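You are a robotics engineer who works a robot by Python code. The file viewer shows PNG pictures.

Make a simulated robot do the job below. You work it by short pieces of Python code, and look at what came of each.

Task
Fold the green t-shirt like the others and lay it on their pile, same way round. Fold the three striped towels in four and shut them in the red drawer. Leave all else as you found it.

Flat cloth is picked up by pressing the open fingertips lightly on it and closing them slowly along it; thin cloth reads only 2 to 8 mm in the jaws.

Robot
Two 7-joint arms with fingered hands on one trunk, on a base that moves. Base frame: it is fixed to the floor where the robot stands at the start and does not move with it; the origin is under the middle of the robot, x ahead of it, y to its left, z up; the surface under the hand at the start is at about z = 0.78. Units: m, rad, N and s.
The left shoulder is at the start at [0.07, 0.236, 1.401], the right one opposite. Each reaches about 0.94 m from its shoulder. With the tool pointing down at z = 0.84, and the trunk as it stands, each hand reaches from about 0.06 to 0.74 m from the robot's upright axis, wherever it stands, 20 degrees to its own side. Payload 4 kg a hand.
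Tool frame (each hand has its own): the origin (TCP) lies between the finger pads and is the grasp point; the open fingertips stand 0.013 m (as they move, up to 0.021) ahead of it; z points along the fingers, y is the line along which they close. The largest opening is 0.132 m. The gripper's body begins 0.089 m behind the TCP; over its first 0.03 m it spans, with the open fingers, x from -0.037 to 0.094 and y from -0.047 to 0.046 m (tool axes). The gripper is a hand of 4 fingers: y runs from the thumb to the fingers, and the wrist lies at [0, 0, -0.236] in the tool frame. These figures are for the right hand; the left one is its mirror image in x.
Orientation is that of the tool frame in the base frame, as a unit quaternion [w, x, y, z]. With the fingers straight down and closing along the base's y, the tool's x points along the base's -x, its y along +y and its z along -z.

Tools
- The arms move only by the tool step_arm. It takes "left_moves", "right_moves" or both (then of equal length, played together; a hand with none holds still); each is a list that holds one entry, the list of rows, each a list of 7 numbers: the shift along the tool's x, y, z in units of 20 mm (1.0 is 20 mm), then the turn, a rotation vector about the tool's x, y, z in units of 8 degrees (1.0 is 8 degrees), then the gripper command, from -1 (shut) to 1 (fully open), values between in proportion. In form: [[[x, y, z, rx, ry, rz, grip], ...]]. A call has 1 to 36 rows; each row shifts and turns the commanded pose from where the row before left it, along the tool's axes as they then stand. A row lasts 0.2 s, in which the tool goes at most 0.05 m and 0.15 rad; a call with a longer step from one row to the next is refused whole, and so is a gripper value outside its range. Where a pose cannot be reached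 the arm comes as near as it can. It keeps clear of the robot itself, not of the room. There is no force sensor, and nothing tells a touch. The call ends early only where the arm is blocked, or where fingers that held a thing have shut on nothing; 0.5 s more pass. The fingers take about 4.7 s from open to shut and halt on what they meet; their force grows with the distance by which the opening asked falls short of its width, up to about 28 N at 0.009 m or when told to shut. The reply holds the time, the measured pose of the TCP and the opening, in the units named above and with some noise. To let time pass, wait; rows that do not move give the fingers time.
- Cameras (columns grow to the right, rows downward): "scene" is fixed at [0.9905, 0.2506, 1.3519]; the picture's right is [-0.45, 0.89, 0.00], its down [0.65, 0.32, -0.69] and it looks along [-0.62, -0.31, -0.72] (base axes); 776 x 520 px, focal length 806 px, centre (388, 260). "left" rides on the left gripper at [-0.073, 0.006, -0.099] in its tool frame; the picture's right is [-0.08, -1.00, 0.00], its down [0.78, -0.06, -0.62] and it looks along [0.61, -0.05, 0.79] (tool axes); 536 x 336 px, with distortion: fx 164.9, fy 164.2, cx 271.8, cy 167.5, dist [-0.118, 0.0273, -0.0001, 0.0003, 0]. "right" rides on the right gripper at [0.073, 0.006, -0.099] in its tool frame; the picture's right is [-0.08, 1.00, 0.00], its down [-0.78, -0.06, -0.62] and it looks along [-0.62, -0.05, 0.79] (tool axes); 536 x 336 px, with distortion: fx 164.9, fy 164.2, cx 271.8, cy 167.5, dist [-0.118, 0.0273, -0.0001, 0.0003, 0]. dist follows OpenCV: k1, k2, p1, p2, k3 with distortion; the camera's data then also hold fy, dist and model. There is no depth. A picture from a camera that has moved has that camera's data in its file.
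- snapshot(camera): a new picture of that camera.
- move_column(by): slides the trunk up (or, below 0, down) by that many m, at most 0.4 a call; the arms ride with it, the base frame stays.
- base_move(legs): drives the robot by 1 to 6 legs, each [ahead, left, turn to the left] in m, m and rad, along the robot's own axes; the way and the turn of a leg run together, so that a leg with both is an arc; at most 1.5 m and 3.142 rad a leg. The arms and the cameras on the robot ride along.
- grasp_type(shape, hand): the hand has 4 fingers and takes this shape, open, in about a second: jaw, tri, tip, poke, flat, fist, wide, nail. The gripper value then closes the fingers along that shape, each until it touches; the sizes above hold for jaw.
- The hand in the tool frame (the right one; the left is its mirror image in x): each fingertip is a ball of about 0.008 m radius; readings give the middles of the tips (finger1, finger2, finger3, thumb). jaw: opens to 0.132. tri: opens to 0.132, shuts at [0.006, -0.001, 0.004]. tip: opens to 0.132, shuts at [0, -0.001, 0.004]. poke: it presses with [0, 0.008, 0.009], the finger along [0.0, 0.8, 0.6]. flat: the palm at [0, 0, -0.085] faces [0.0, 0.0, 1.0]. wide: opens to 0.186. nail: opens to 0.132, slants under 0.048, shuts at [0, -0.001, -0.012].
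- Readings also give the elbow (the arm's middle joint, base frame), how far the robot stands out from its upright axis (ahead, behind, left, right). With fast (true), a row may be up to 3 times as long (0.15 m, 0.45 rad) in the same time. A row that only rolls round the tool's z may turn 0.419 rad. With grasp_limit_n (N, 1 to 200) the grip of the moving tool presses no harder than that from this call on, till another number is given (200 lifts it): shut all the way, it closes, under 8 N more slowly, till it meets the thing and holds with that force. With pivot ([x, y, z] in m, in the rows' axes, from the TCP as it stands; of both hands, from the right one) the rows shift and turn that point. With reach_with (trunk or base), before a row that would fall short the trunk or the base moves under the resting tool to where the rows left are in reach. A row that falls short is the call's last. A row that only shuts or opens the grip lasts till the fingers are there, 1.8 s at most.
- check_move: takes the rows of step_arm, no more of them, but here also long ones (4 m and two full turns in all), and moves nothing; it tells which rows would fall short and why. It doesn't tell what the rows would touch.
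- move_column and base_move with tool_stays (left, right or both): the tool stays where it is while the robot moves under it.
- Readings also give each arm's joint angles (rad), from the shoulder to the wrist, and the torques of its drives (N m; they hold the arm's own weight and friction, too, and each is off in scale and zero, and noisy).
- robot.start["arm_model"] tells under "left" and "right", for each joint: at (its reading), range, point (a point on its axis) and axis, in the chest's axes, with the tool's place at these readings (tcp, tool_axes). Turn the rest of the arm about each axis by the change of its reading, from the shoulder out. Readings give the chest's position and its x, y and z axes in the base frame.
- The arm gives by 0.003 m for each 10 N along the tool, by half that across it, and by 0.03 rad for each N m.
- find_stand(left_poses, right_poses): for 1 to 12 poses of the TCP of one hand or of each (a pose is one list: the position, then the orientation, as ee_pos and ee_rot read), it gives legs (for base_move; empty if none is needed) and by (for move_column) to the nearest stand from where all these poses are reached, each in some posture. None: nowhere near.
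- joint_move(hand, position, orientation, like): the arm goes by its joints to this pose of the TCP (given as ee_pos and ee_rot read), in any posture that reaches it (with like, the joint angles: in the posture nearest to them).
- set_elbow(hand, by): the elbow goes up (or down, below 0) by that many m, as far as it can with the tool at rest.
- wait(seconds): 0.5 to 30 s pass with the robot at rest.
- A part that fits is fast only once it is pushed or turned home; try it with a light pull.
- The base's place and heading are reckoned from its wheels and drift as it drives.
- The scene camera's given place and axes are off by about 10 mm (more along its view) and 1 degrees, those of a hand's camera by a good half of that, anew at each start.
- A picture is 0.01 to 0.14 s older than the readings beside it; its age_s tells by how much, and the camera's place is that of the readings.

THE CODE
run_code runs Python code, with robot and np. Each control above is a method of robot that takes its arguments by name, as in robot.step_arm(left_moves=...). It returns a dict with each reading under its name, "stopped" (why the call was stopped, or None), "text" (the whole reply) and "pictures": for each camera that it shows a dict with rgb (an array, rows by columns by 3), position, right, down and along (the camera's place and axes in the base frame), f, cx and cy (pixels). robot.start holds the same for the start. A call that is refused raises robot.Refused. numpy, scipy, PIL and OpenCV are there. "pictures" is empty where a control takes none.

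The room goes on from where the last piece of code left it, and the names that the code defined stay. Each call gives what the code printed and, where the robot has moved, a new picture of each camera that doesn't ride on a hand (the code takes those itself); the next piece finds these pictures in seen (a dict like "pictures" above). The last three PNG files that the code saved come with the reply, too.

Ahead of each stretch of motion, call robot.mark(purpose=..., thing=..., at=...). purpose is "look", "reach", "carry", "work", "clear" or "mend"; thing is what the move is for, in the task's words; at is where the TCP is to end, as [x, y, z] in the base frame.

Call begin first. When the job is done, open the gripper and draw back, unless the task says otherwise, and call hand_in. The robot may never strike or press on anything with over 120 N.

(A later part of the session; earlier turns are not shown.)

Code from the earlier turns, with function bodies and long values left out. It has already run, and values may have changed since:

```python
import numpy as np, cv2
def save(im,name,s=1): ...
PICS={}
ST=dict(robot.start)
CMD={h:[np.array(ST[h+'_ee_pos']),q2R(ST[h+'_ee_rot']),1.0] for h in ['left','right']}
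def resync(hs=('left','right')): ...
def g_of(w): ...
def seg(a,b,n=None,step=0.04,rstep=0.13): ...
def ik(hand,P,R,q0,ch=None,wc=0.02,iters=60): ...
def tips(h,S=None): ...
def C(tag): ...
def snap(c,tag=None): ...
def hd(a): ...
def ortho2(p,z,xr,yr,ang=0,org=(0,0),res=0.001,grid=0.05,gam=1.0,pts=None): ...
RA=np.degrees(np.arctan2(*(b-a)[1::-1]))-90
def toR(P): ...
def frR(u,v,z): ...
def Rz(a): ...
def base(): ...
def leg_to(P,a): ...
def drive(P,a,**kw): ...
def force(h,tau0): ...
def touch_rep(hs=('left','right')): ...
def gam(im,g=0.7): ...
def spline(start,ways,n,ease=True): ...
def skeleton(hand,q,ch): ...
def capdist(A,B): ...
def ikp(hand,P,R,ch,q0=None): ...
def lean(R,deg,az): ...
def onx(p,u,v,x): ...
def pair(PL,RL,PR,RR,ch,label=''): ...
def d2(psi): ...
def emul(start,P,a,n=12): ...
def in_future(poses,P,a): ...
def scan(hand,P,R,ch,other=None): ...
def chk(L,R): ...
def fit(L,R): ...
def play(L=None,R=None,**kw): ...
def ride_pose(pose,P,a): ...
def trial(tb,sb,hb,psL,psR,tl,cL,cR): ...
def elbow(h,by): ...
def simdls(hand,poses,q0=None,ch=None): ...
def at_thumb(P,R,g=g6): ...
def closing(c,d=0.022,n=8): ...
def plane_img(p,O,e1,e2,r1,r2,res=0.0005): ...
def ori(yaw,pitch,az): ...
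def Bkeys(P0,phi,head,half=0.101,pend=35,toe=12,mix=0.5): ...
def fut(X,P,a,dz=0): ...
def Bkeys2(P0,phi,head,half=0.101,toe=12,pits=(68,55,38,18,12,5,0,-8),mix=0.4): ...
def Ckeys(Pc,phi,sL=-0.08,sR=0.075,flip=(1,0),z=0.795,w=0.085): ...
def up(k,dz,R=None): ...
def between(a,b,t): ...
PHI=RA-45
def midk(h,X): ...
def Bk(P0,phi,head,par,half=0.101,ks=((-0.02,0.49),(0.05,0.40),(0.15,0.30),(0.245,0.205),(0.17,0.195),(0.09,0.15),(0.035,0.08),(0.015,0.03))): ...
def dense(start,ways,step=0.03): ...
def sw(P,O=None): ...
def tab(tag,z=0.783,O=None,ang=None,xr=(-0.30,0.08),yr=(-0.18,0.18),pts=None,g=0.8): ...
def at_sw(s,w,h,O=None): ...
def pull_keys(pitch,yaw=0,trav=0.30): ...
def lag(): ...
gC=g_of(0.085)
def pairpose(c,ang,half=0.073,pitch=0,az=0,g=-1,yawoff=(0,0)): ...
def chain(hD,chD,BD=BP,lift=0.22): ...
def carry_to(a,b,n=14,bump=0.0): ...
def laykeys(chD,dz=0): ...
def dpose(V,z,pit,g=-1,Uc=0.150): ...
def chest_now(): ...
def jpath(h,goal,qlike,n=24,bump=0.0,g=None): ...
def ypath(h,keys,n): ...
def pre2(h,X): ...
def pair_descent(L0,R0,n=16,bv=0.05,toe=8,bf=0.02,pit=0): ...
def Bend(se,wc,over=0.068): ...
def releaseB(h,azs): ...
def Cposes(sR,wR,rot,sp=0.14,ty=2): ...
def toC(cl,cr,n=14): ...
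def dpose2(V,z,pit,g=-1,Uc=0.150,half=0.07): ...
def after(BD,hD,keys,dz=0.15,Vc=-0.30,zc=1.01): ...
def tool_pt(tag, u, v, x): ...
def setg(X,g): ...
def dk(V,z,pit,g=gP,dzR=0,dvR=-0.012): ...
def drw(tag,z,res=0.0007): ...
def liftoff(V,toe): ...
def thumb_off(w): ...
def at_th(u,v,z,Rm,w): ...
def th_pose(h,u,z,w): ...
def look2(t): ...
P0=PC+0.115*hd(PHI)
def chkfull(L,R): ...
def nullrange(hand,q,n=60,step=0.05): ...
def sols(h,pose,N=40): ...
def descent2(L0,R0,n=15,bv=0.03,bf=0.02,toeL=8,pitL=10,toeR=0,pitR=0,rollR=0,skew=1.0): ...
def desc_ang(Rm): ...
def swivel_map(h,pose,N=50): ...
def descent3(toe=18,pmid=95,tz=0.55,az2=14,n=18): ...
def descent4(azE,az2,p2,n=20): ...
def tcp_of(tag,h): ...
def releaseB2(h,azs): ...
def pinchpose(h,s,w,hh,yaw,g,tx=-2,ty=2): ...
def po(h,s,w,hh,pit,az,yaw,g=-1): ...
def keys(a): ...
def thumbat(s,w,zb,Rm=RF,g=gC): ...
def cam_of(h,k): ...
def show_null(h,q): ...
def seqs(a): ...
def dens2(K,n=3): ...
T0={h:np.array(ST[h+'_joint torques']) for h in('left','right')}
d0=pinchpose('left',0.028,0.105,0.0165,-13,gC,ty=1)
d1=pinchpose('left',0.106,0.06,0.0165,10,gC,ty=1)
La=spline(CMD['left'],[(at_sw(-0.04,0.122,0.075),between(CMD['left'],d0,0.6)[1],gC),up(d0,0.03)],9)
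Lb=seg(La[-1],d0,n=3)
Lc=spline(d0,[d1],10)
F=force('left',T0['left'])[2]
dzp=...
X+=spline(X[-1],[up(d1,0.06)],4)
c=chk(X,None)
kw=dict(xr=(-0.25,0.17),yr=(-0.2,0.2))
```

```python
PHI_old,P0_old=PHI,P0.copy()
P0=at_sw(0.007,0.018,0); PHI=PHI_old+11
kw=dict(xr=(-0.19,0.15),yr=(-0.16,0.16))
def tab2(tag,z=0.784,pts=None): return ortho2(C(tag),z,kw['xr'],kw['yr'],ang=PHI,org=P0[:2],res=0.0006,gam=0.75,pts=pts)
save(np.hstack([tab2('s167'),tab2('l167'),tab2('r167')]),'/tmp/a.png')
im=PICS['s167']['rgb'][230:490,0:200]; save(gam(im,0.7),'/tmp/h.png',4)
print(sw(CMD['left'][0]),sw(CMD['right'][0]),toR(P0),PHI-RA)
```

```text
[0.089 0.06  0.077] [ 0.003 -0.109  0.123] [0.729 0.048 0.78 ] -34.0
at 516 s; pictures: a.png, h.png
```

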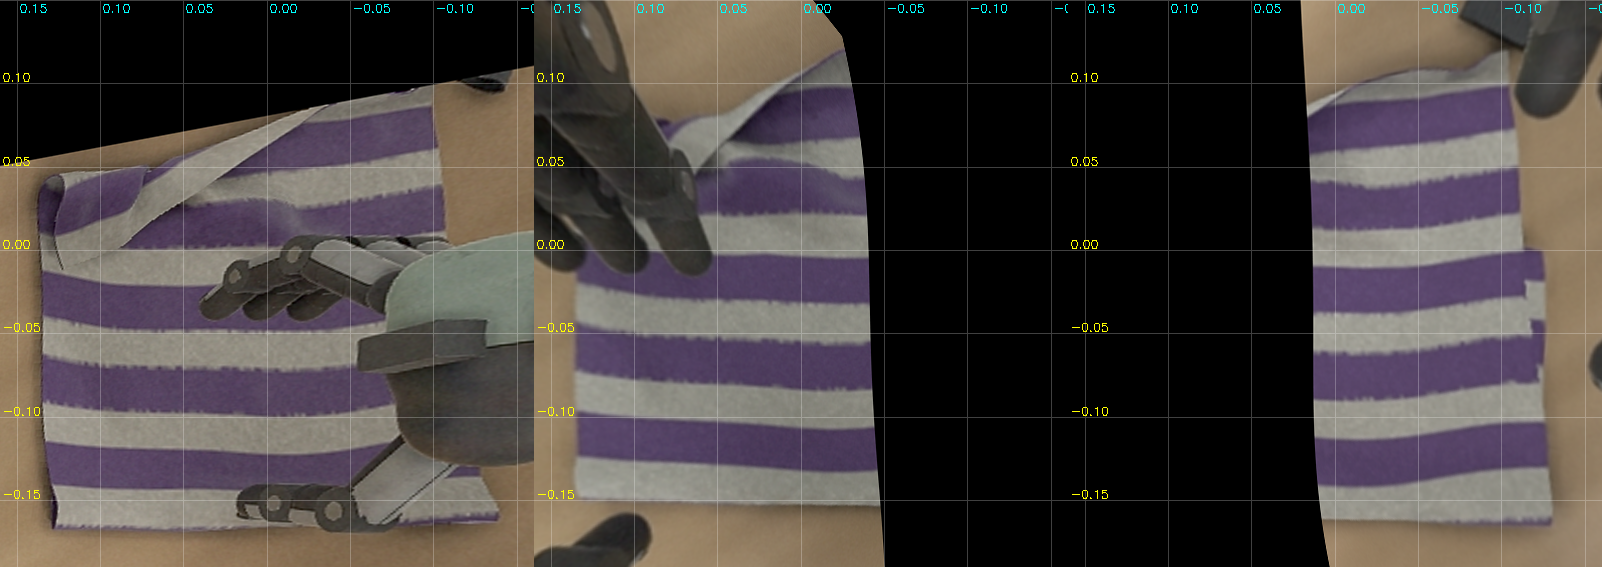

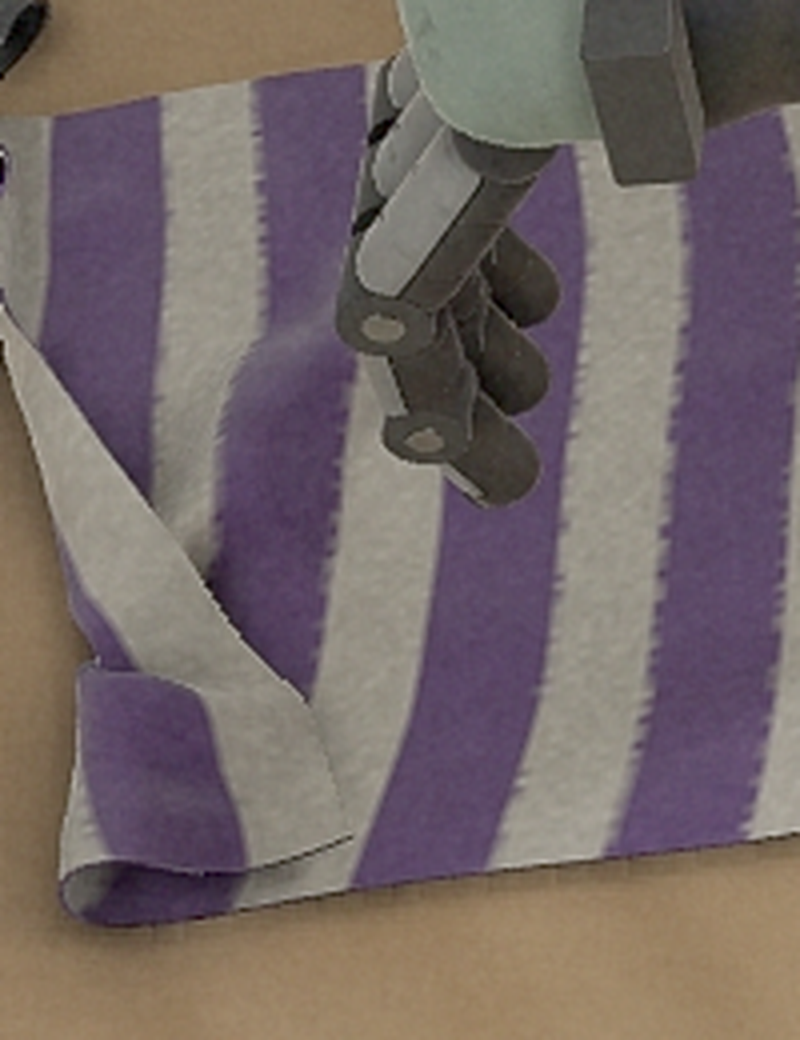

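```python
WL,WR=0.106,-0.078
pl0=pinchpose('left',-0.057,WL,0.0135,0,g_of(0.042),ty=3); pr0=pinchpose('right',-0.059,WR,0.0135,8,g_of(0.046),ty=3)
PEEL=((-0.03,0.03,2),(0.03,0.08,8),(0.09,0.135,16),(0.15,0.17,22),(0.20,0.155,21),(0.245,0.12,16))
LAY=((0.19,0.135,16),(0.14,0.115,12),(0.10,0.075,6),(0.083,0.04,2),(0.078,0.02,0))
def way(h,K,w0,w1,a):
    out=[]
    for i,(s,hh,pit) in enumerate(K):
        w=w0+(w1-w0)*(i+1)/len(K); k=pinchpose(h,s,w,hh,0 if h=='left' else 8,-1,ty=3)
        out.append((k[0],lean(k[1],pit,a+(-22 if h=='left' else 8)),-1))
    return out
cl,cr=Cposes(0.027,0.0,0)
for U,V,da,dz in [(0.187,0.133,-16,0),(0.187,0.133,-12,0),(0.187,0.133,-8,0),(0.16,0.133,-12,0),(0.16,0.14,-8,0),(0.17,0.16,-12,0)]:
    a=RA+da; P=frR(U,V,0)
    KL=[tuple(CMD['left']),up(pl0,0.04),pl0]+way('left',PEEL,WL,WL-0.003,a)+way('left',LAY,WL-0.003,WL-0.005,a)
    KR=[tuple(CMD['right']),up(pr0,0.04),pr0]+way('right',PEEL,WR,WR-0.006,a)+way('right',LAY,WR-0.006,WR-0.012,a)
    XL,XR=dens2(KL,2),dens2(KR,2); chh=(frR(U,V,1.349+dz),Rz(a))
    c=chk(fut(XL,P,a,-dz),fut(XR,P,a,-dz)); QL=simdls('left',XL,ch=chh); QR=simdls('right',XR,ch=chh)
    qc=[ik('right',k[0],k[1],QR[-1],chh,wc=0) for k in (cr,up(cr,0.13))]
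    print(U,V,da,dz,'Lq4',QL[:,3].min().round(2),QL[:,3].max().round(2),'Rq2min',QR[:,1].min().round(2),'C Rq2',[(q[1].round(2),round(e,3)) for q,e,_ in qc],[(x,y[:80]) for x,y in c])
```

```text
0.187 0.133 -16 0 Lq4 0.63 2.39 Rq2min -0.18 C Rq2 [(np.float64(-0.27), np.float64(0.0)), (np.float64(-0.36), np.float64(0.0))] [('right', "row 3, 4, 5, 6, 7 (row 3: the arm would meet the robot's body; short by 0.023 m ")]
0.187 0.133 -12 0 Lq4 0.33 2.35 Rq2min -0.14 C Rq2 [(np.float64(-0.23), np.float64(0.0)), (np.float64(-0.33), np.float64(0.0))] []
0.187 0.133 -8 0 Lq4 0.03 1.64 Rq2min -0.1 C Rq2 [(np.float64(-0.19), np.float64(0.0)), (np.float64(-0.29), np.float64(0.0))] []
0.16 0.133 -12 0 Lq4 0.03 1.66 Rq2min -0.16 C Rq2 [(np.float64(-0.24), np.float64(0.0)), (np.float64(-0.34), np.float64(0.0))] []
0.16 0.14 -8 0 Lq4 0.25 2.26 Rq2min -0.11 C Rq2 [(np.float64(-0.2), np.float64(0.0)), (np.float64(-0.3), np.float64(0.0))] []
0.17 0.16 -12 0 Lq4 0.26 2.29 Rq2min -0.13 C Rq2 [(np.float64(-0.21), np.float64(0.0)), (np.float64(-0.32), np.float64(0.0))] []
at 516 s; pictures: scene
```

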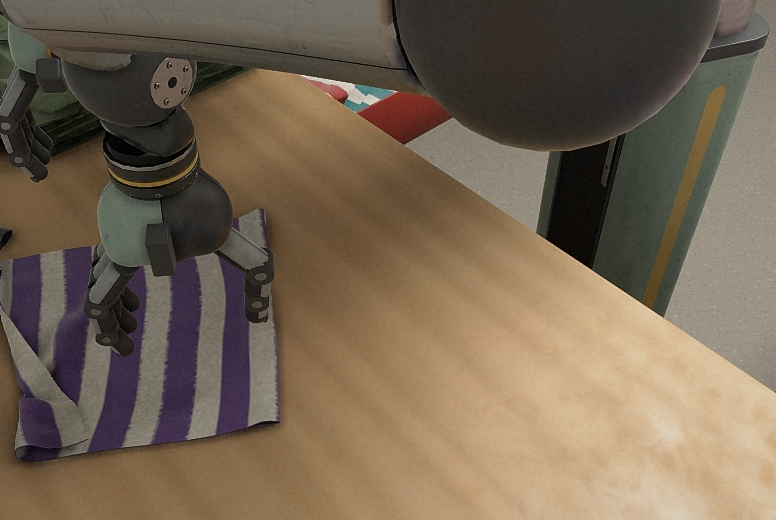

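```python
def toC2(l0,r0,cl,cr,n=14):
    hl,hr=up(cl,0.05),up(cr,0.05)
    ml,mr=between(l0,hl,0.5),between(r0,hr,0.5)
    ml=(ml[0]+0.035*hd(PHI+90)-0.02*hd(PHI)+[0,0,0.02],ml[1],ml[2]); mr=(mr[0]-0.01*hd(PHI+90)+[0,0,0.02],mr[1],mr[2])
    return spline(l0,[ml,hl],n),spline(r0,[mr,hr],n)
for U,V,da,dz in [(0.195,0.14,-11,0),(0.195,0.14,-8,0),(0.195,0.16,-8,0),(0.195,0.16,-4,0),(0.15,0.16,-4,0),(0.137,0.144,0,0.1),(0.15,0.16,0,0)]:
    a=RA+da; P=frR(U,V,0)
    l1=up(way('left',LAY,WL,WL-0.005,a)[-1],0.07); r1=up(way('right',LAY,WR,WR-0.012,a)[-1],0.07)
    A,B=toC2(l1,r1,cl,cr,12)
    XL=[tuple(CMD['left'])]+seg(CMD['left'],l1,n=3)+A+seg(A[-1],cl,n=2)+seg(cl,up(cl,0.13),n=4); XR=[tuple(CMD['right'])]+seg(CMD['right'],r1,n=3)+B+seg(B[-1],cr,n=2)+seg(cr,up(cr,0.13),n=4)
    cC=chk(fut(XL,P,a,-dz),fut(XR,P,a,-dz))
    KL=[tuple(CMD['left']),up(pl0,0.04),pl0]+way('left',PEEL,WL,WL-0.003,a)+way('left',LAY,WL-0.003,WL-0.005,a)
    KR=[tuple(CMD['right']),up(pr0,0.04),pr0]+way('right',PEEL,WR,WR-0.006,a)+way('right',LAY,WR-0.006,WR-0.012,a)
    cM=chk(fut(dens2(KL,2),P,a,-dz),fut(dens2(KR,2),P,a,-dz))
    print(U,V,da,dz,'mend',[(x,y[:60]) for x,y in cM],'C',[(x,y[:70]) for x,y in cC])
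```

```text
0.195 0.14 -11 0 mend [] C [('right', "row 16, 17, 18, 19 (row 16: the arm would meet the robot's body; short")]
0.195 0.14 -8 0 mend [] C []
0.195 0.16 -8 0 mend [] C [('right', "row 18 (row 18: the arm would meet the robot's body; short by 0.025 m ")]
0.195 0.16 -4 0 mend [] C [('right', 'row 22 (row 22: joint 6 at its end (1 is at the shoulder); short by 0.')]
0.15 0.16 -4 0 mend [('left ', 'row 3, 4, 5, 10, 11, 12, 13, 14, 15, 16, 17, 18, 19, 20, 21,')] C []
0.137 0.144 0 0.1 mend [('left ', 'row 3, 4, 5, 6, 7, 8 (row 3: the arm is stretched; short by ')] C []
0.15 0.16 0 0 mend [('left ', "row 3, 4, 5, 6 (row 3: the arm would meet the robot's body; ")] C []
at 516 s; pictures: scene
```

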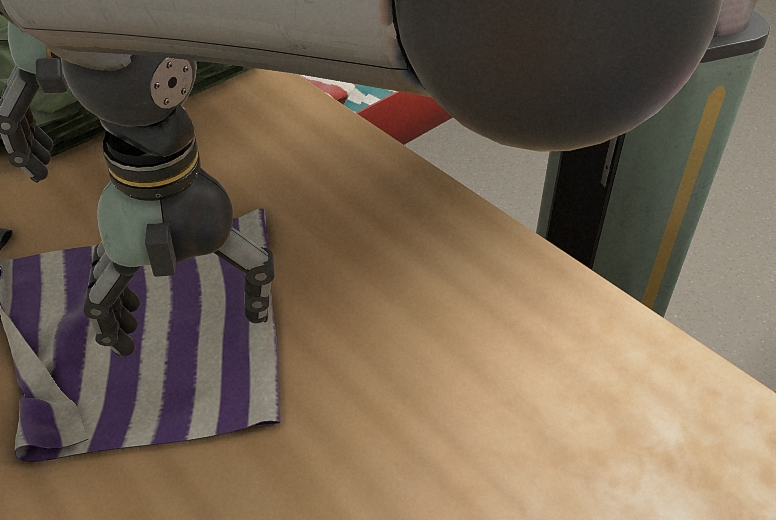

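```python
robot.mark(purpose='mend',thing='purple striped towel',at=[float(v) for v in pr0[0]])
H3=RA-8
drive(frR(0.195,0.14,0),H3,tool_stays='both'); resync()
ch=(np.array(ST['chest position']),Rz(base()[1]))
La=spline(CMD['left'],[up(pl0,0.035)],9); Ra=spline(CMD['right'],[up(pr0,0.035)],9)
c=chk(La+seg(La[-1],pl0,n=3),Ra+seg(Ra[-1],pr0,n=3)); print(c); assert not c
play(La,Ra); T0={h:np.array(ST[h+'_joint torques']) for h in('left','right')}
snap('scene','s168'); snap('left','l168'); snap('right','r168')
def tp(h): return [(-sw(t)[0],sw(t)[1]) for t in tips(h)]
pts=tp('left')+tp('right'); print(np.round(pts,3))
save(np.hstack([tab2('s168',pts=pts),tab2('l168',pts=pts),tab2('r168',pts=pts)]),'/tmp/a.png')
save(np.hstack([PICS['l168']['rgb'],PICS['r168']['rgb']]),'/tmp/h.png',1.4)
```

```text
base [0.197 0.139 0.   ] -28.42 wanted [0.195 0.14  0.   ] -28.87
left [ 0.6969 -0.1029  0.8567] err mm [0.6 4.2 0.2] rot err deg [ 0.3 -0.1  0.2] w 0.0853 q [ 1.16  0.41 -1.55  1.58 -1.39 -0.39  2.22]
right [ 0.6089 -0.2726  0.9023] err mm [ 1.3  2.4 -0.5] rot err deg [ 0.1 -0.3  0.5] w 0.0592 q [ 0.1   0.05 -0.38  1.95  0.1  -1.85  0.67]
[]
left [ 0.8185 -0.1996  0.8281] err mm [ 0.5  0.6 -0.4] rot err deg [-0.1 -0.4 -0.2] w 0.042 q [ 1.28 -0.01 -1.78  0.6  -1.16  0.04  1.75]
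right [ 0.669  -0.3086  0.8284] err mm [ 0.4 -0.9 -0.1] rot err deg [ 0.  -0.2  0.1] w 0.0464 q [ 0.28 -0.08 -0.22  1.48  0.06 -1.71  0.49]
[[ 0.086  0.084]
 [ 0.086  0.106]
 [ 0.086  0.129]
 [ 0.026  0.107]
 [ 0.088 -0.05 ]
 [ 0.093 -0.074]
 [ 0.094 -0.096]
 [ 0.029 -0.083]]
at 522 s; pictures: scene, a.png, h.png
```

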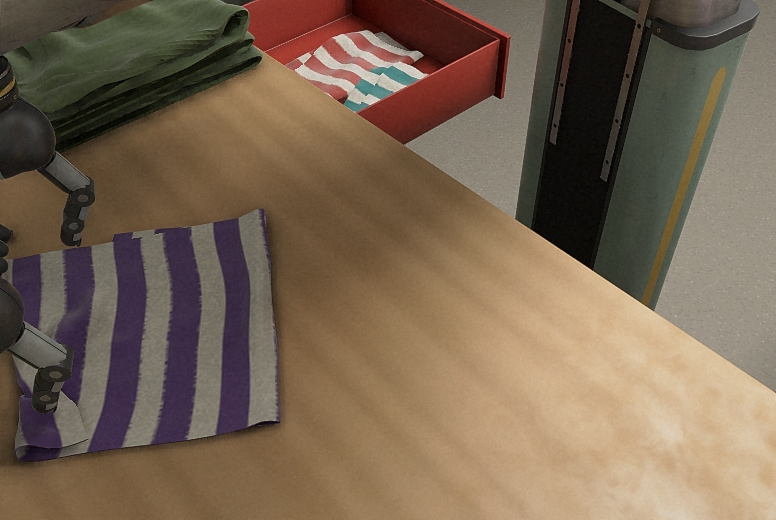

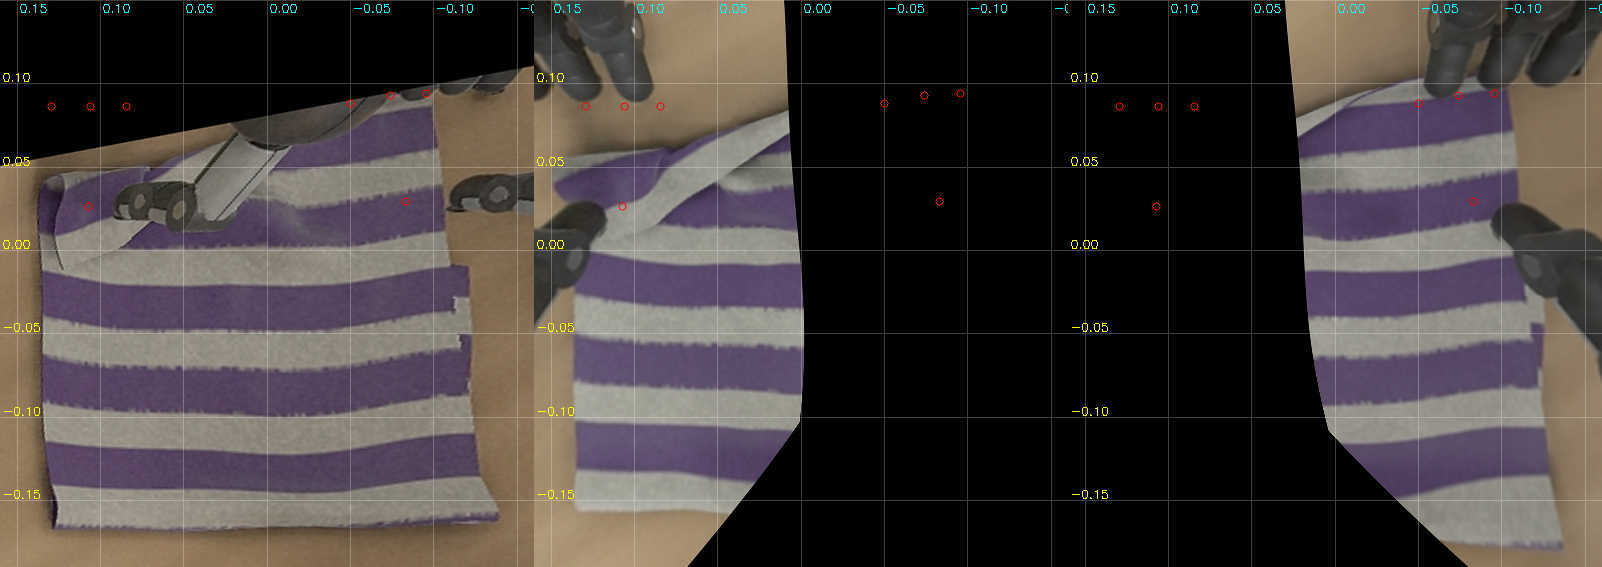

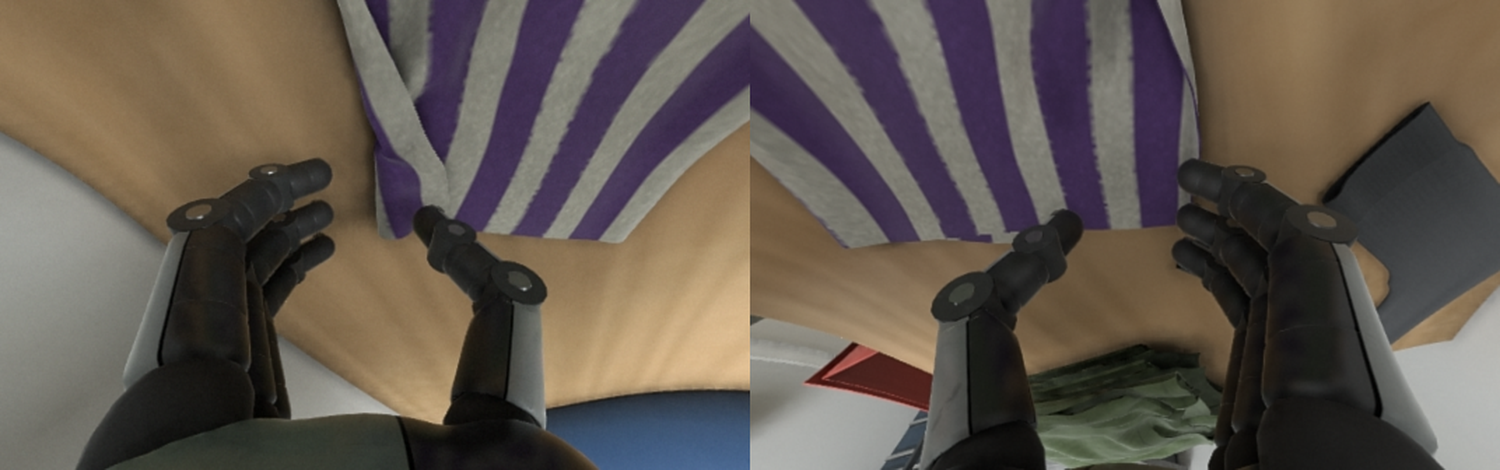

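```python
pl0=pinchpose('left',-0.056,WL,0.0155,0,g_of(0.042),tx=1.5,ty=2); pr0=pinchpose('right',-0.052,WR,0.0135,6,g_of(0.046),ty=2)
Lx=spline(CMD['left'],[pl0],4); Rx=spline(CMD['right'],[pr0],4)
c=chk(Lx,Rx); print(c); assert not c
play(Lx,Rx); touch_rep()
snap('scene','s169'); snap('left','l169'); snap('right','r169')
pts=tp('left')+tp('right')
save(np.hstack([tab2('s169',pts=pts),tab2('l169',pts=pts),tab2('r169',pts=pts)]),'/tmp/a.png')
save(np.hstack([gam(PICS['l169']['rgb'],0.75),gam(PICS['r169']['rgb'],0.75)]),'/tmp/h.png',1.4)
```

```text
[]
left [ 0.8188 -0.2006  0.7974] err mm [ 1.4 -1.2  1.9] rot err deg [-0.3 -0.2 -0. ] w 0.043 q [ 1.24 -0.25 -2.45  0.29 -0.93  0.64  2.  ]
right [ 0.6648 -0.3034  0.7966] err mm [ 0.2 -1.4  3.1] rot err deg [-0.1 -0.1  0.3] w 0.0467 q [ 0.27 -0.07 -0.25  1.41  0.08 -1.63  0.53]
left z 0.7974 dz 1.9 F [-4.6  3.3  9.5] w 0.043 tips [[28.8, 4.2], [28.6, 5.2], [28.5, 4.2], [-30.0, 2.9]] tipz [0.7855 0.7836 0.7838 0.7871]
right z 0.7966 dz 3.1 F [-1.2 -1.3  7.7] w 0.0467 tips [[31.2, 5.4], [32.8, 4.3], [30.8, 4.6], [-31.7, 3.2]] tipz [0.7852 0.7855 0.7844 0.7842]
at 523 s; pictures: scene, a.png, h.png
```

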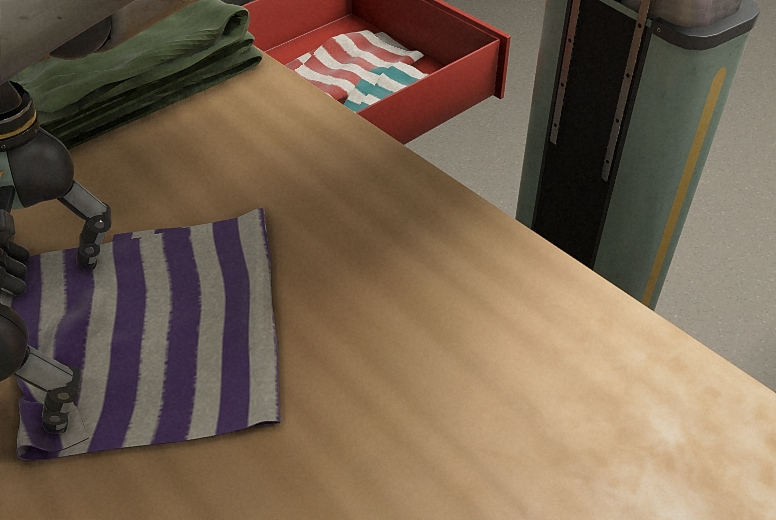

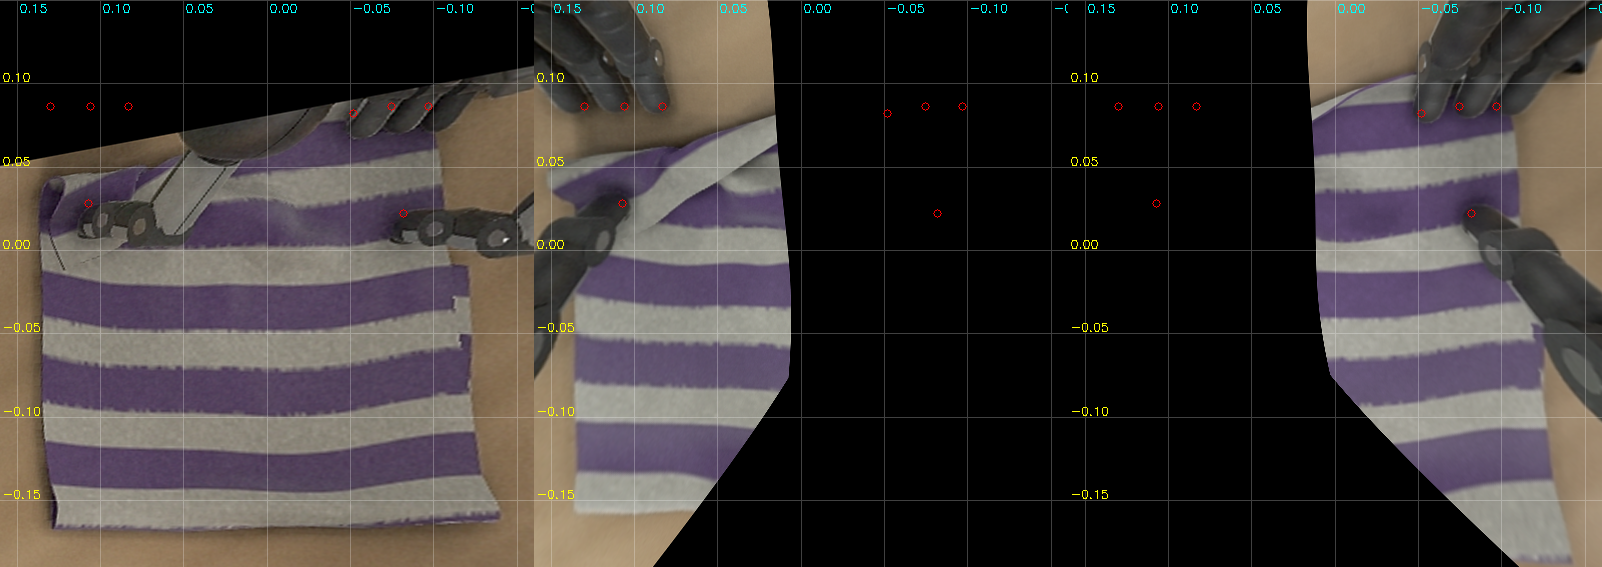

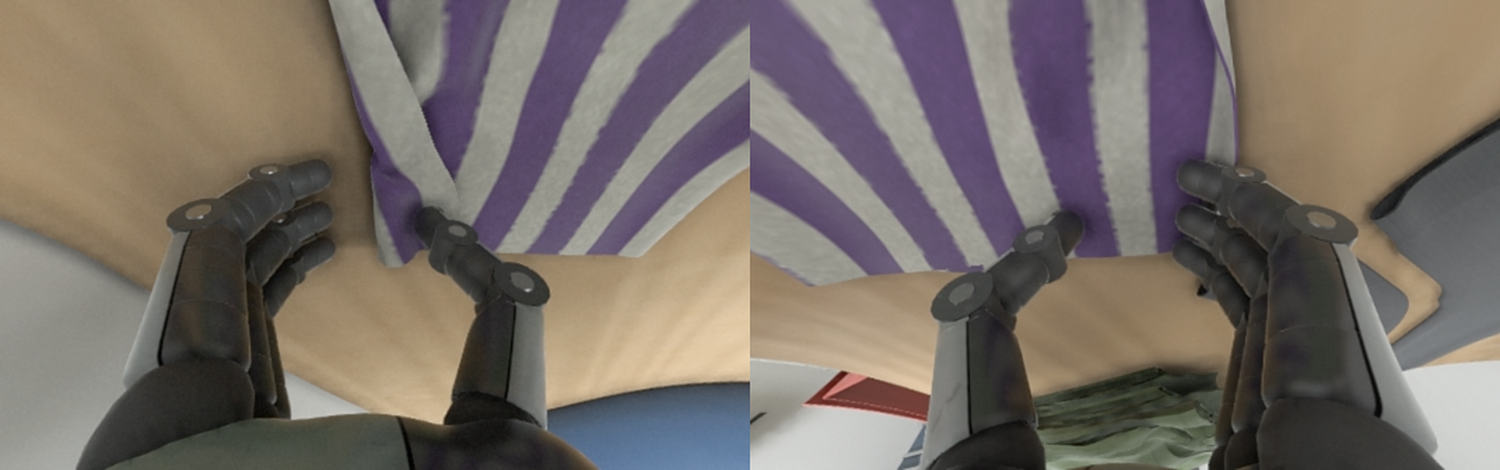

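```python
def closing(h,W0,W1,n):
    p,Rm,_=CMD[h]; y=Rm[:,1].copy(); y[2]=0; y/=np.linalg.norm(y)
    return [(p-y*(W0-W)/2,Rm,g_of(W)) for W in np.linspace(W0,W1,n+1)[1:]]
Lx=closing('left',0.042,0.012,9); Rx=closing('right',0.046,0.012,9)
c=chk(Lx,Rx); print(c); assert not c
play(Lx,Rx); touch_rep()
snap('scene','s170'); snap('left','l170'); snap('right','r170')
save(np.hstack([gam(PICS['l170']['rgb'],0.7),gam(PICS['r170']['rgb'],0.7)]),'/tmp/h.png',1.45)
save(gam(PICS['s170']['rgb'][190:490,0:300],0.7),'/tmp/a.png',3)
```

```text
[]
left [ 0.8097 -0.1868  0.796 ] err mm [0.9 0.3 0.5] rot err deg [ 0.1 -0.1 -0. ] w 0.0116 q [ 1.31 -0.13 -2.24  0.54 -1.    0.41  1.98]
right [ 0.6542 -0.2897  0.7946] err mm [ 0.8 -0.5  1.1] rot err deg [-0.1 -0.1  0.3] w 0.0114 q [ 0.22 -0.06 -0.28  1.46  0.09 -1.64  0.55]
left z 0.796 dz 0.5 F [-2.6  0.2  2.3] w 0.0116 tips [[7.0, 1.9], [12.0, 3.6], [6.7, 1.8], [-6.5, -1.2]] tipz [0.7866 0.7841 0.7853 0.7894]
right z 0.7946 dz 1.1 F [ 2.8 -1.8  2.4] w 0.0114 tips [[9.0, 1.2], [12.0, 3.1], [7.6, 2.1], [-4.9, -1.1]] tipz [0.7865 0.7839 0.784  0.7875]
at 526 s; pictures: scene, h.png, a.png
```

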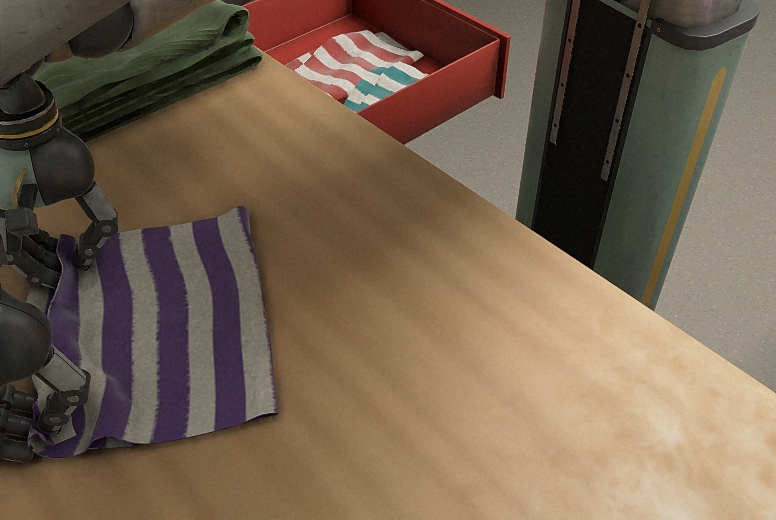

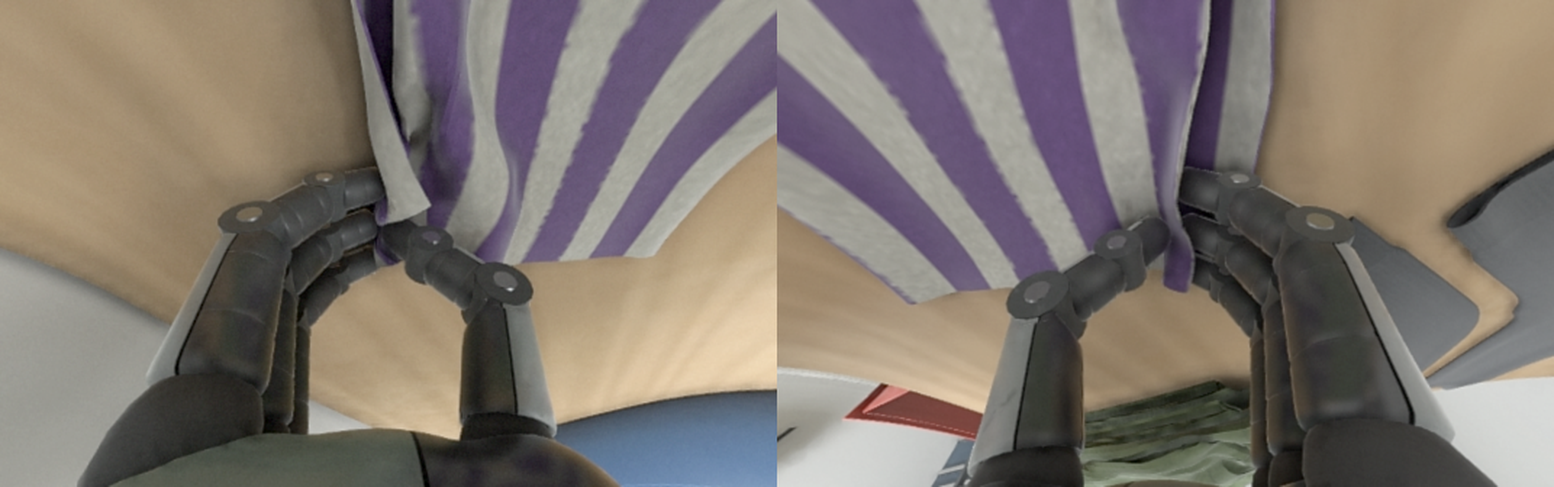

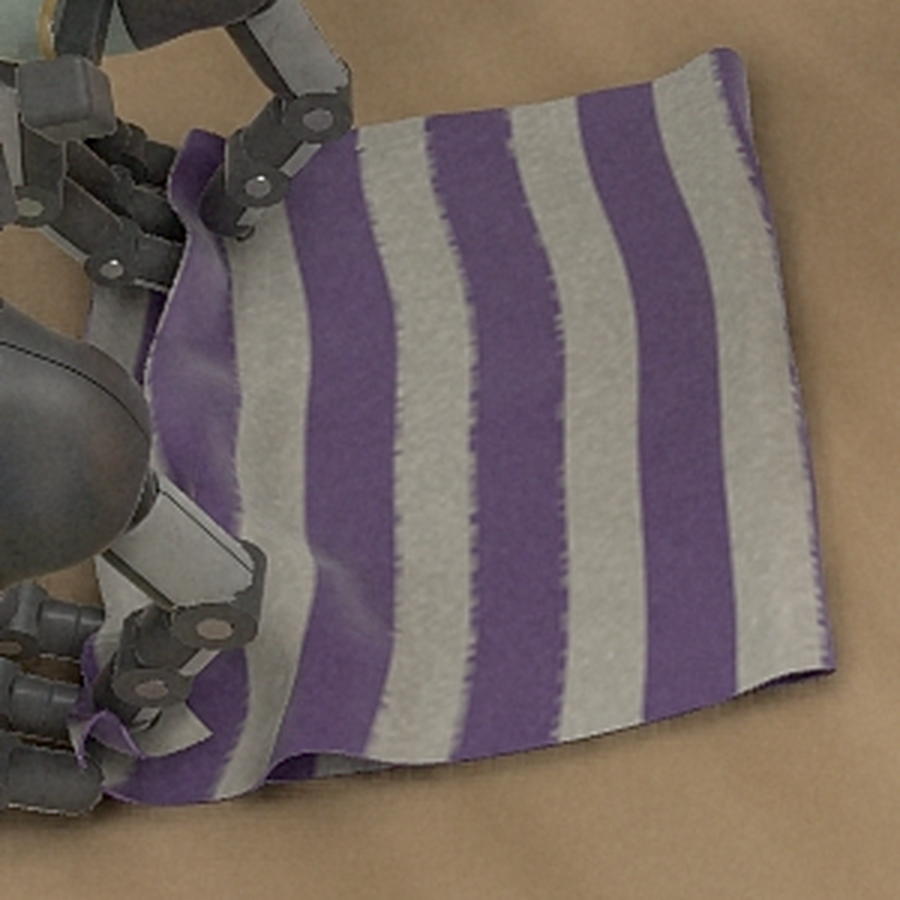

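```python
def way2(h,K,w0,w1,a=H3):
    out=[]
    for i,(s,hh,pit) in enumerate(K):
        w=w0+(w1-w0)*(i+1)/len(K); k=pinchpose(h,s,w,hh,0 if h=='left' else 6,-1,tx=0,ty=2)
        out.append((k[0],lean(k[1],pit,a+(-22 if h=='left' else 8)),-1))
    return out
print(sw(CMD['left'][0]),sw(CMD['right'][0]))
sl=(CMD['left'][0],CMD['left'][1],-1); sr=(CMD['right'][0],CMD['right'][1],-1)
PL=way2('left',PEEL,WL,WL-0.003); PR=way2('right',PEEL,WR,WR-0.006)
La=spline(sl,PL[:2],7); Ra=spline(sr,PR[:2],7); Lb=spline(La[-1],PL[2:],12); Rb=spline(Ra[-1],PR[2:],12)
Lc=spline(Lb[-1],way2('left',LAY,WL-0.003,WL-0.005),13); Rc=spline(Rb[-1],way2('right',LAY,WR-0.006,WR-0.012),13)
c=chk([sl]+La+Lb+Lc,[sr]+Ra+Rb+Rc); print(c); print(np.round(simdls('left',La+Lb+Lc)[[6,12,18,24,-1]],2))
if not c:
    robot.mark(purpose='mend',thing='purple striped towel',at=[float(v) for v in Rb[-1][0]])
    play([sl]+La,[sr]+Ra)
    snap('scene','s171'); snap('left','l171'); snap('right','r171')
    save(np.hstack([gam(PICS['l171']['rgb'],0.7),gam(PICS['r171']['rgb'],0.7)]),'/tmp/h.png',1.45)
    save(gam(PICS['s171']['rgb'][130:490,0:360],0.7),'/tmp/a.png',2.5)
```

```text
[-0.041  0.106  0.015] [-0.035 -0.08   0.013]
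[]
[[ 1.47  0.36 -2.02  1.47 -0.96 -0.11  2.22]
 [ 1.6   0.72 -2.01  2.13 -0.95 -0.45  2.39]
 [ 1.5   0.9  -2.14  2.34 -0.89 -0.64  2.33]
 [ 1.53  0.65 -2.04  2.   -0.96 -0.37  2.37]
 [ 1.37  0.31 -2.07  1.38 -0.97 -0.05  2.2 ]]
left [ 0.7667 -0.1292  0.8609] err mm [-0.4  0.4  0.9] rot err deg [-0.1 -0.1  0.1] w 0.0001 q [ 1.47  0.38 -2.    1.5  -0.97 -0.13  2.23]
right [ 0.6166 -0.236   0.8597] err mm [ 0.8  0.1 -0.3] rot err deg [ 0.1  0.1 -0. ] w 0.0003 q [ 0.06  0.01 -0.43  1.86  0.13 -1.75  0.66]
at 529 s; pictures: scene, h.png, a.png
```

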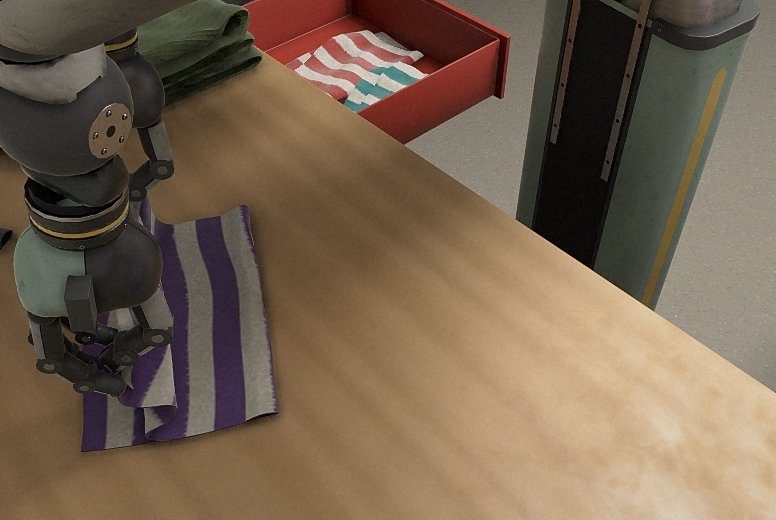

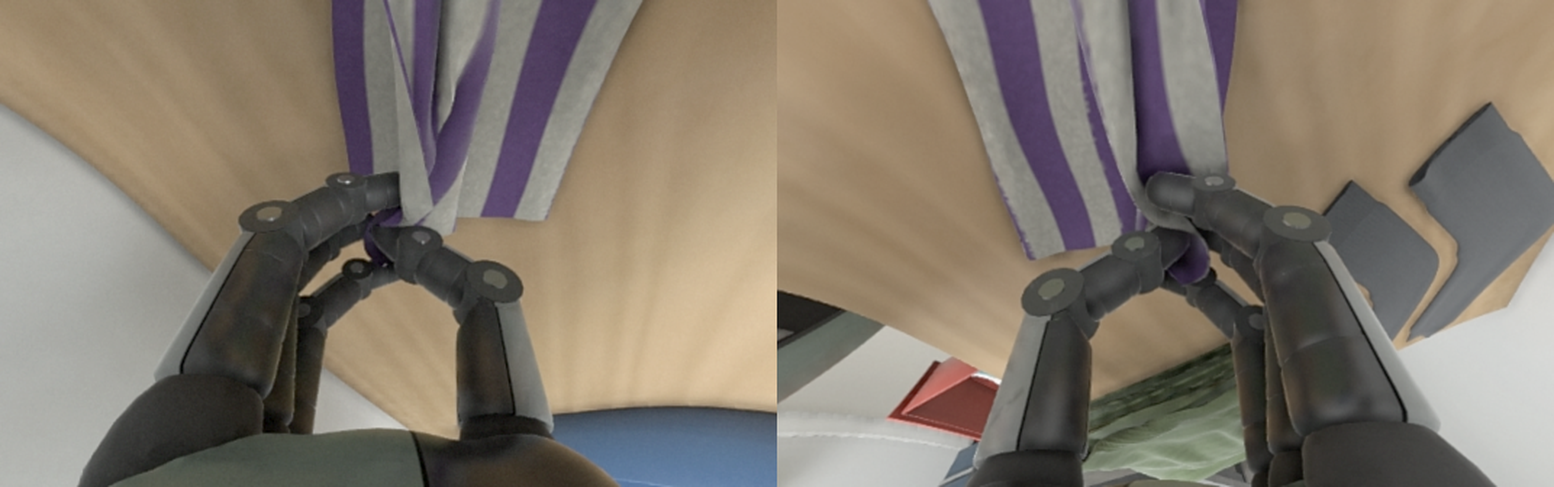

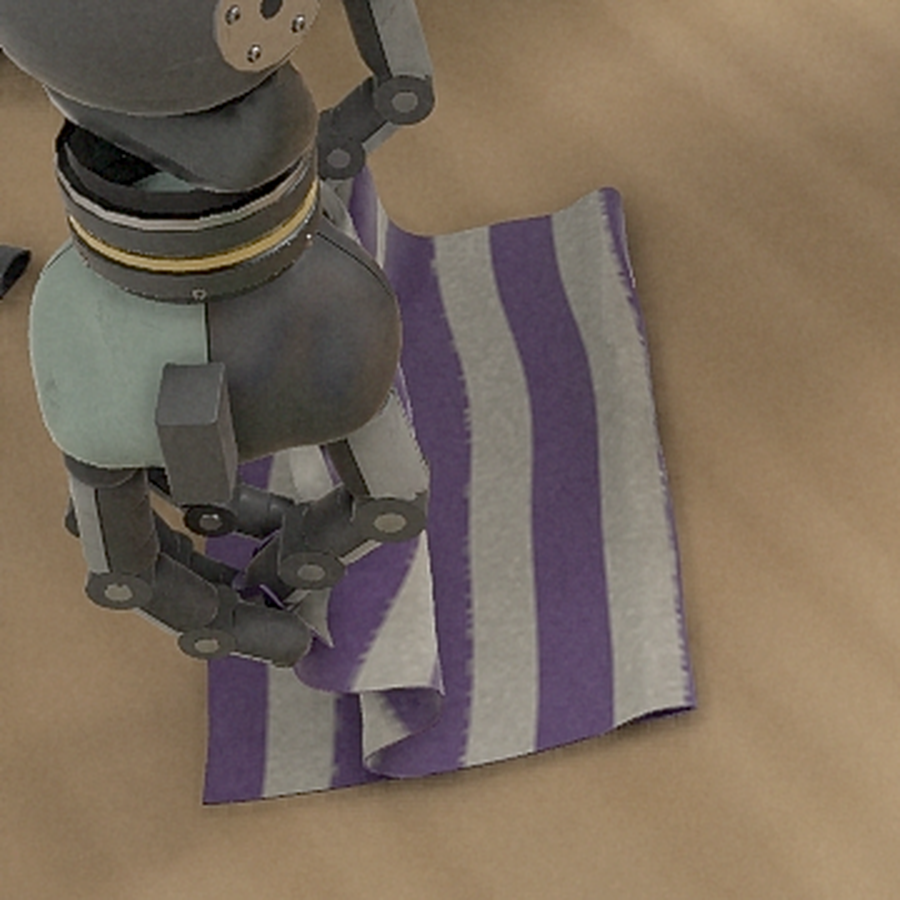

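```python
PL2=[up(k,0.018) for k in PL[2:]]; PR2=[up(k,0.005) for k in PR[2:]]
Lb=spline(CMD['left'],PL2,13); Rb=spline(CMD['right'],PR2,13)
c=chk(Lb,Rb); print(c); assert not c
play(Lb,Rb)
snap('scene','s172'); snap('left','l172'); snap('right','r172')
kw=dict(xr=(-0.28,0.06),yr=(-0.16,0.16))
save(np.hstack([tab2('s172'),tab2('l172'),tab2('r172')]),'/tmp/a.png')
save(np.hstack([gam(PICS['l172']['rgb'],0.7),gam(PICS['r172']['rgb'],0.7)]),'/tmp/h.png',1.45)
print(sw(CMD['left'][0]),sw(CMD['right'][0]))
```

```text
[]
left [0.6407 0.0478 0.9178] err mm [-1.   2.8 -0.2] rot err deg [-0.2  0.  -0.1] w 0.0 q [ 1.52  0.92 -2.1   2.39 -0.96 -0.63  2.38]
right [ 0.4899 -0.0623  0.9053] err mm [1.1 0.2 0.3] rot err deg [-0.   0.2 -0.2] w 0.0001 q [ 0.11  0.35 -1.18  2.28 -0.04 -1.82  1.6 ]
[0.245 0.103 0.138] [ 0.245 -0.084  0.125]
at 533 s; pictures: scene, a.png, h.png
```

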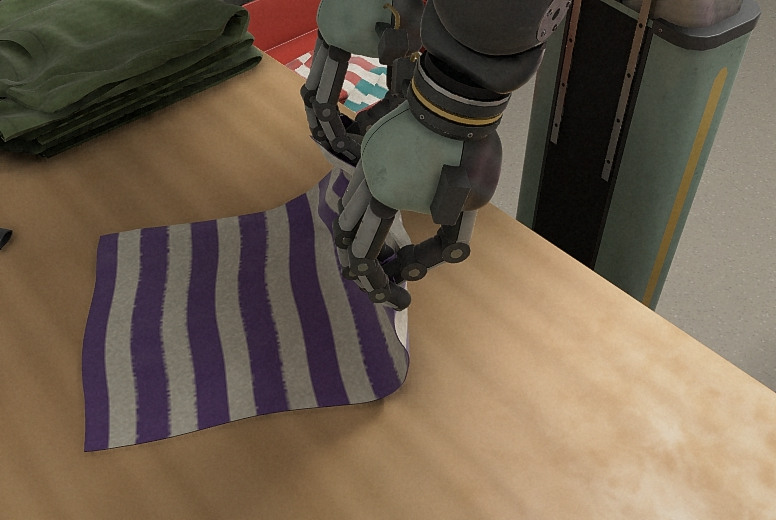

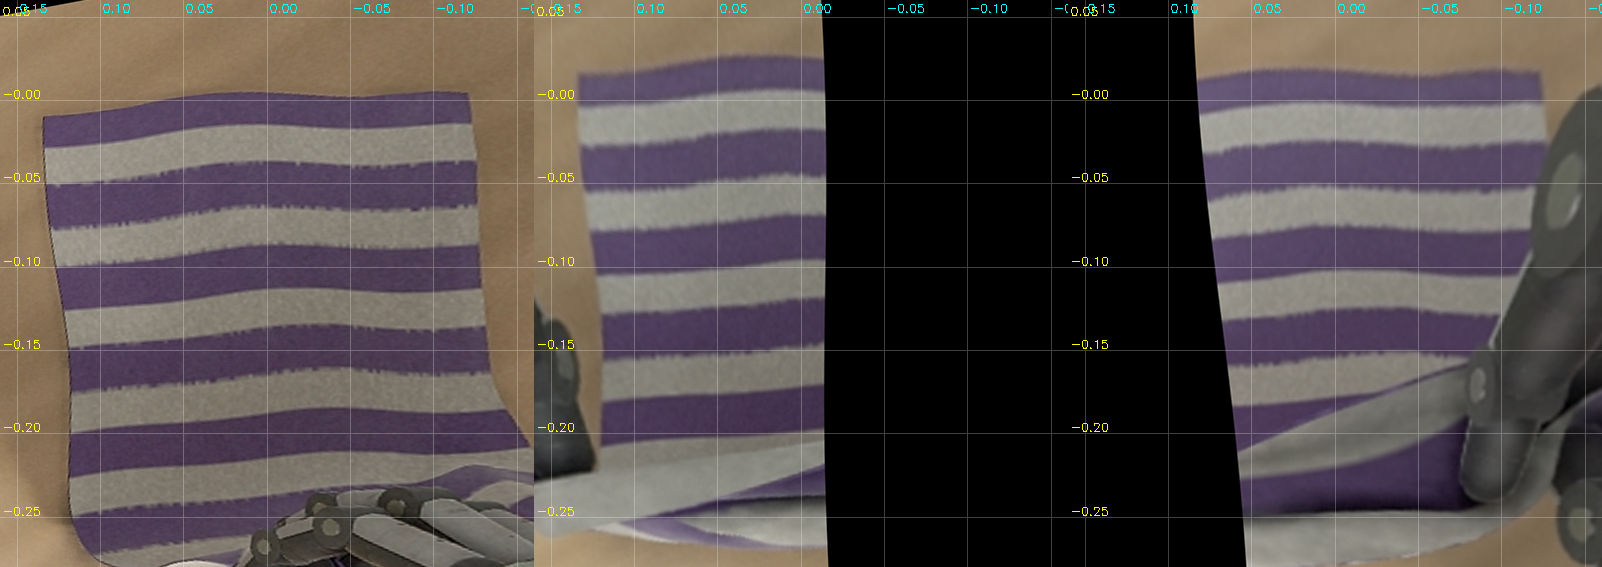

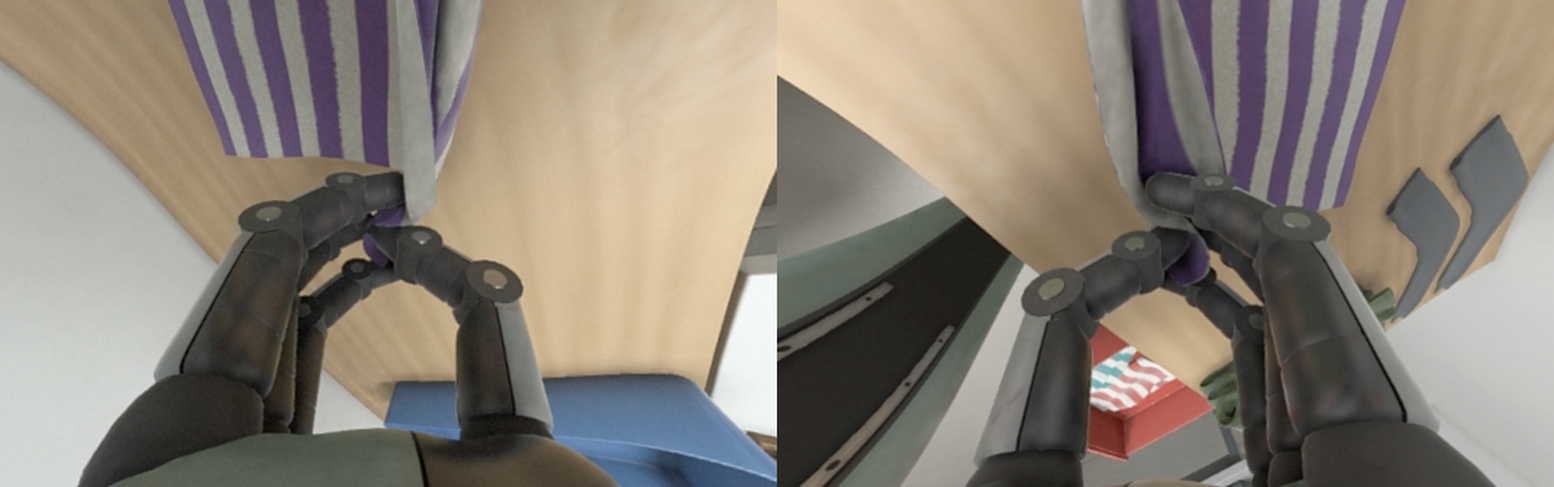

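```python
LAYL=((0.19,0.15,16),(0.128,0.13,12),(0.084,0.085,6),(0.063,0.043,2)); LAYR=((0.19,0.135,16),(0.135,0.118,12),(0.095,0.078,6),(0.076,0.04,2))
Lc=spline(CMD['left'],way2('left',LAYL,0.10,0.099),13); Rc=spline(CMD['right'],way2('right',LAYR,-0.088,-0.094),13)
c=chk(Lc,Rc); print(c); assert not c
robot.mark(purpose='work',thing='purple striped towel',at=[float(v) for v in Rc[-1][0]])
play(Lc,Rc)
snap('scene','s173'); snap('left','l173'); snap('right','r173')
save(np.hstack([tab2('s173',0.786),tab2('l173',0.786),tab2('r173',0.786)]),'/tmp/a.png')
save(np.hstack([gam(PICS['l173']['rgb'],0.7),gam(PICS['r173']['rgb'],0.7)]),'/tmp/h.png',1.45)
```

```text
[]
left [ 0.7419 -0.1051  0.8233] err mm [-1.3  1.   0.3] rot err deg [ 0.1  0.2 -0. ] w 0.0 q [ 1.41  0.34 -2.02  1.44 -1.   -0.08  2.22]
right [ 0.5788 -0.206   0.8198] err mm [ 0.9  0.5 -0.2] rot err deg [ 0.1  0.1 -0.3] w 0.0 q [-0.    0.02 -0.46  1.82  0.13 -1.75  0.69]
at 536 s; pictures: scene, a.png, h.png
```

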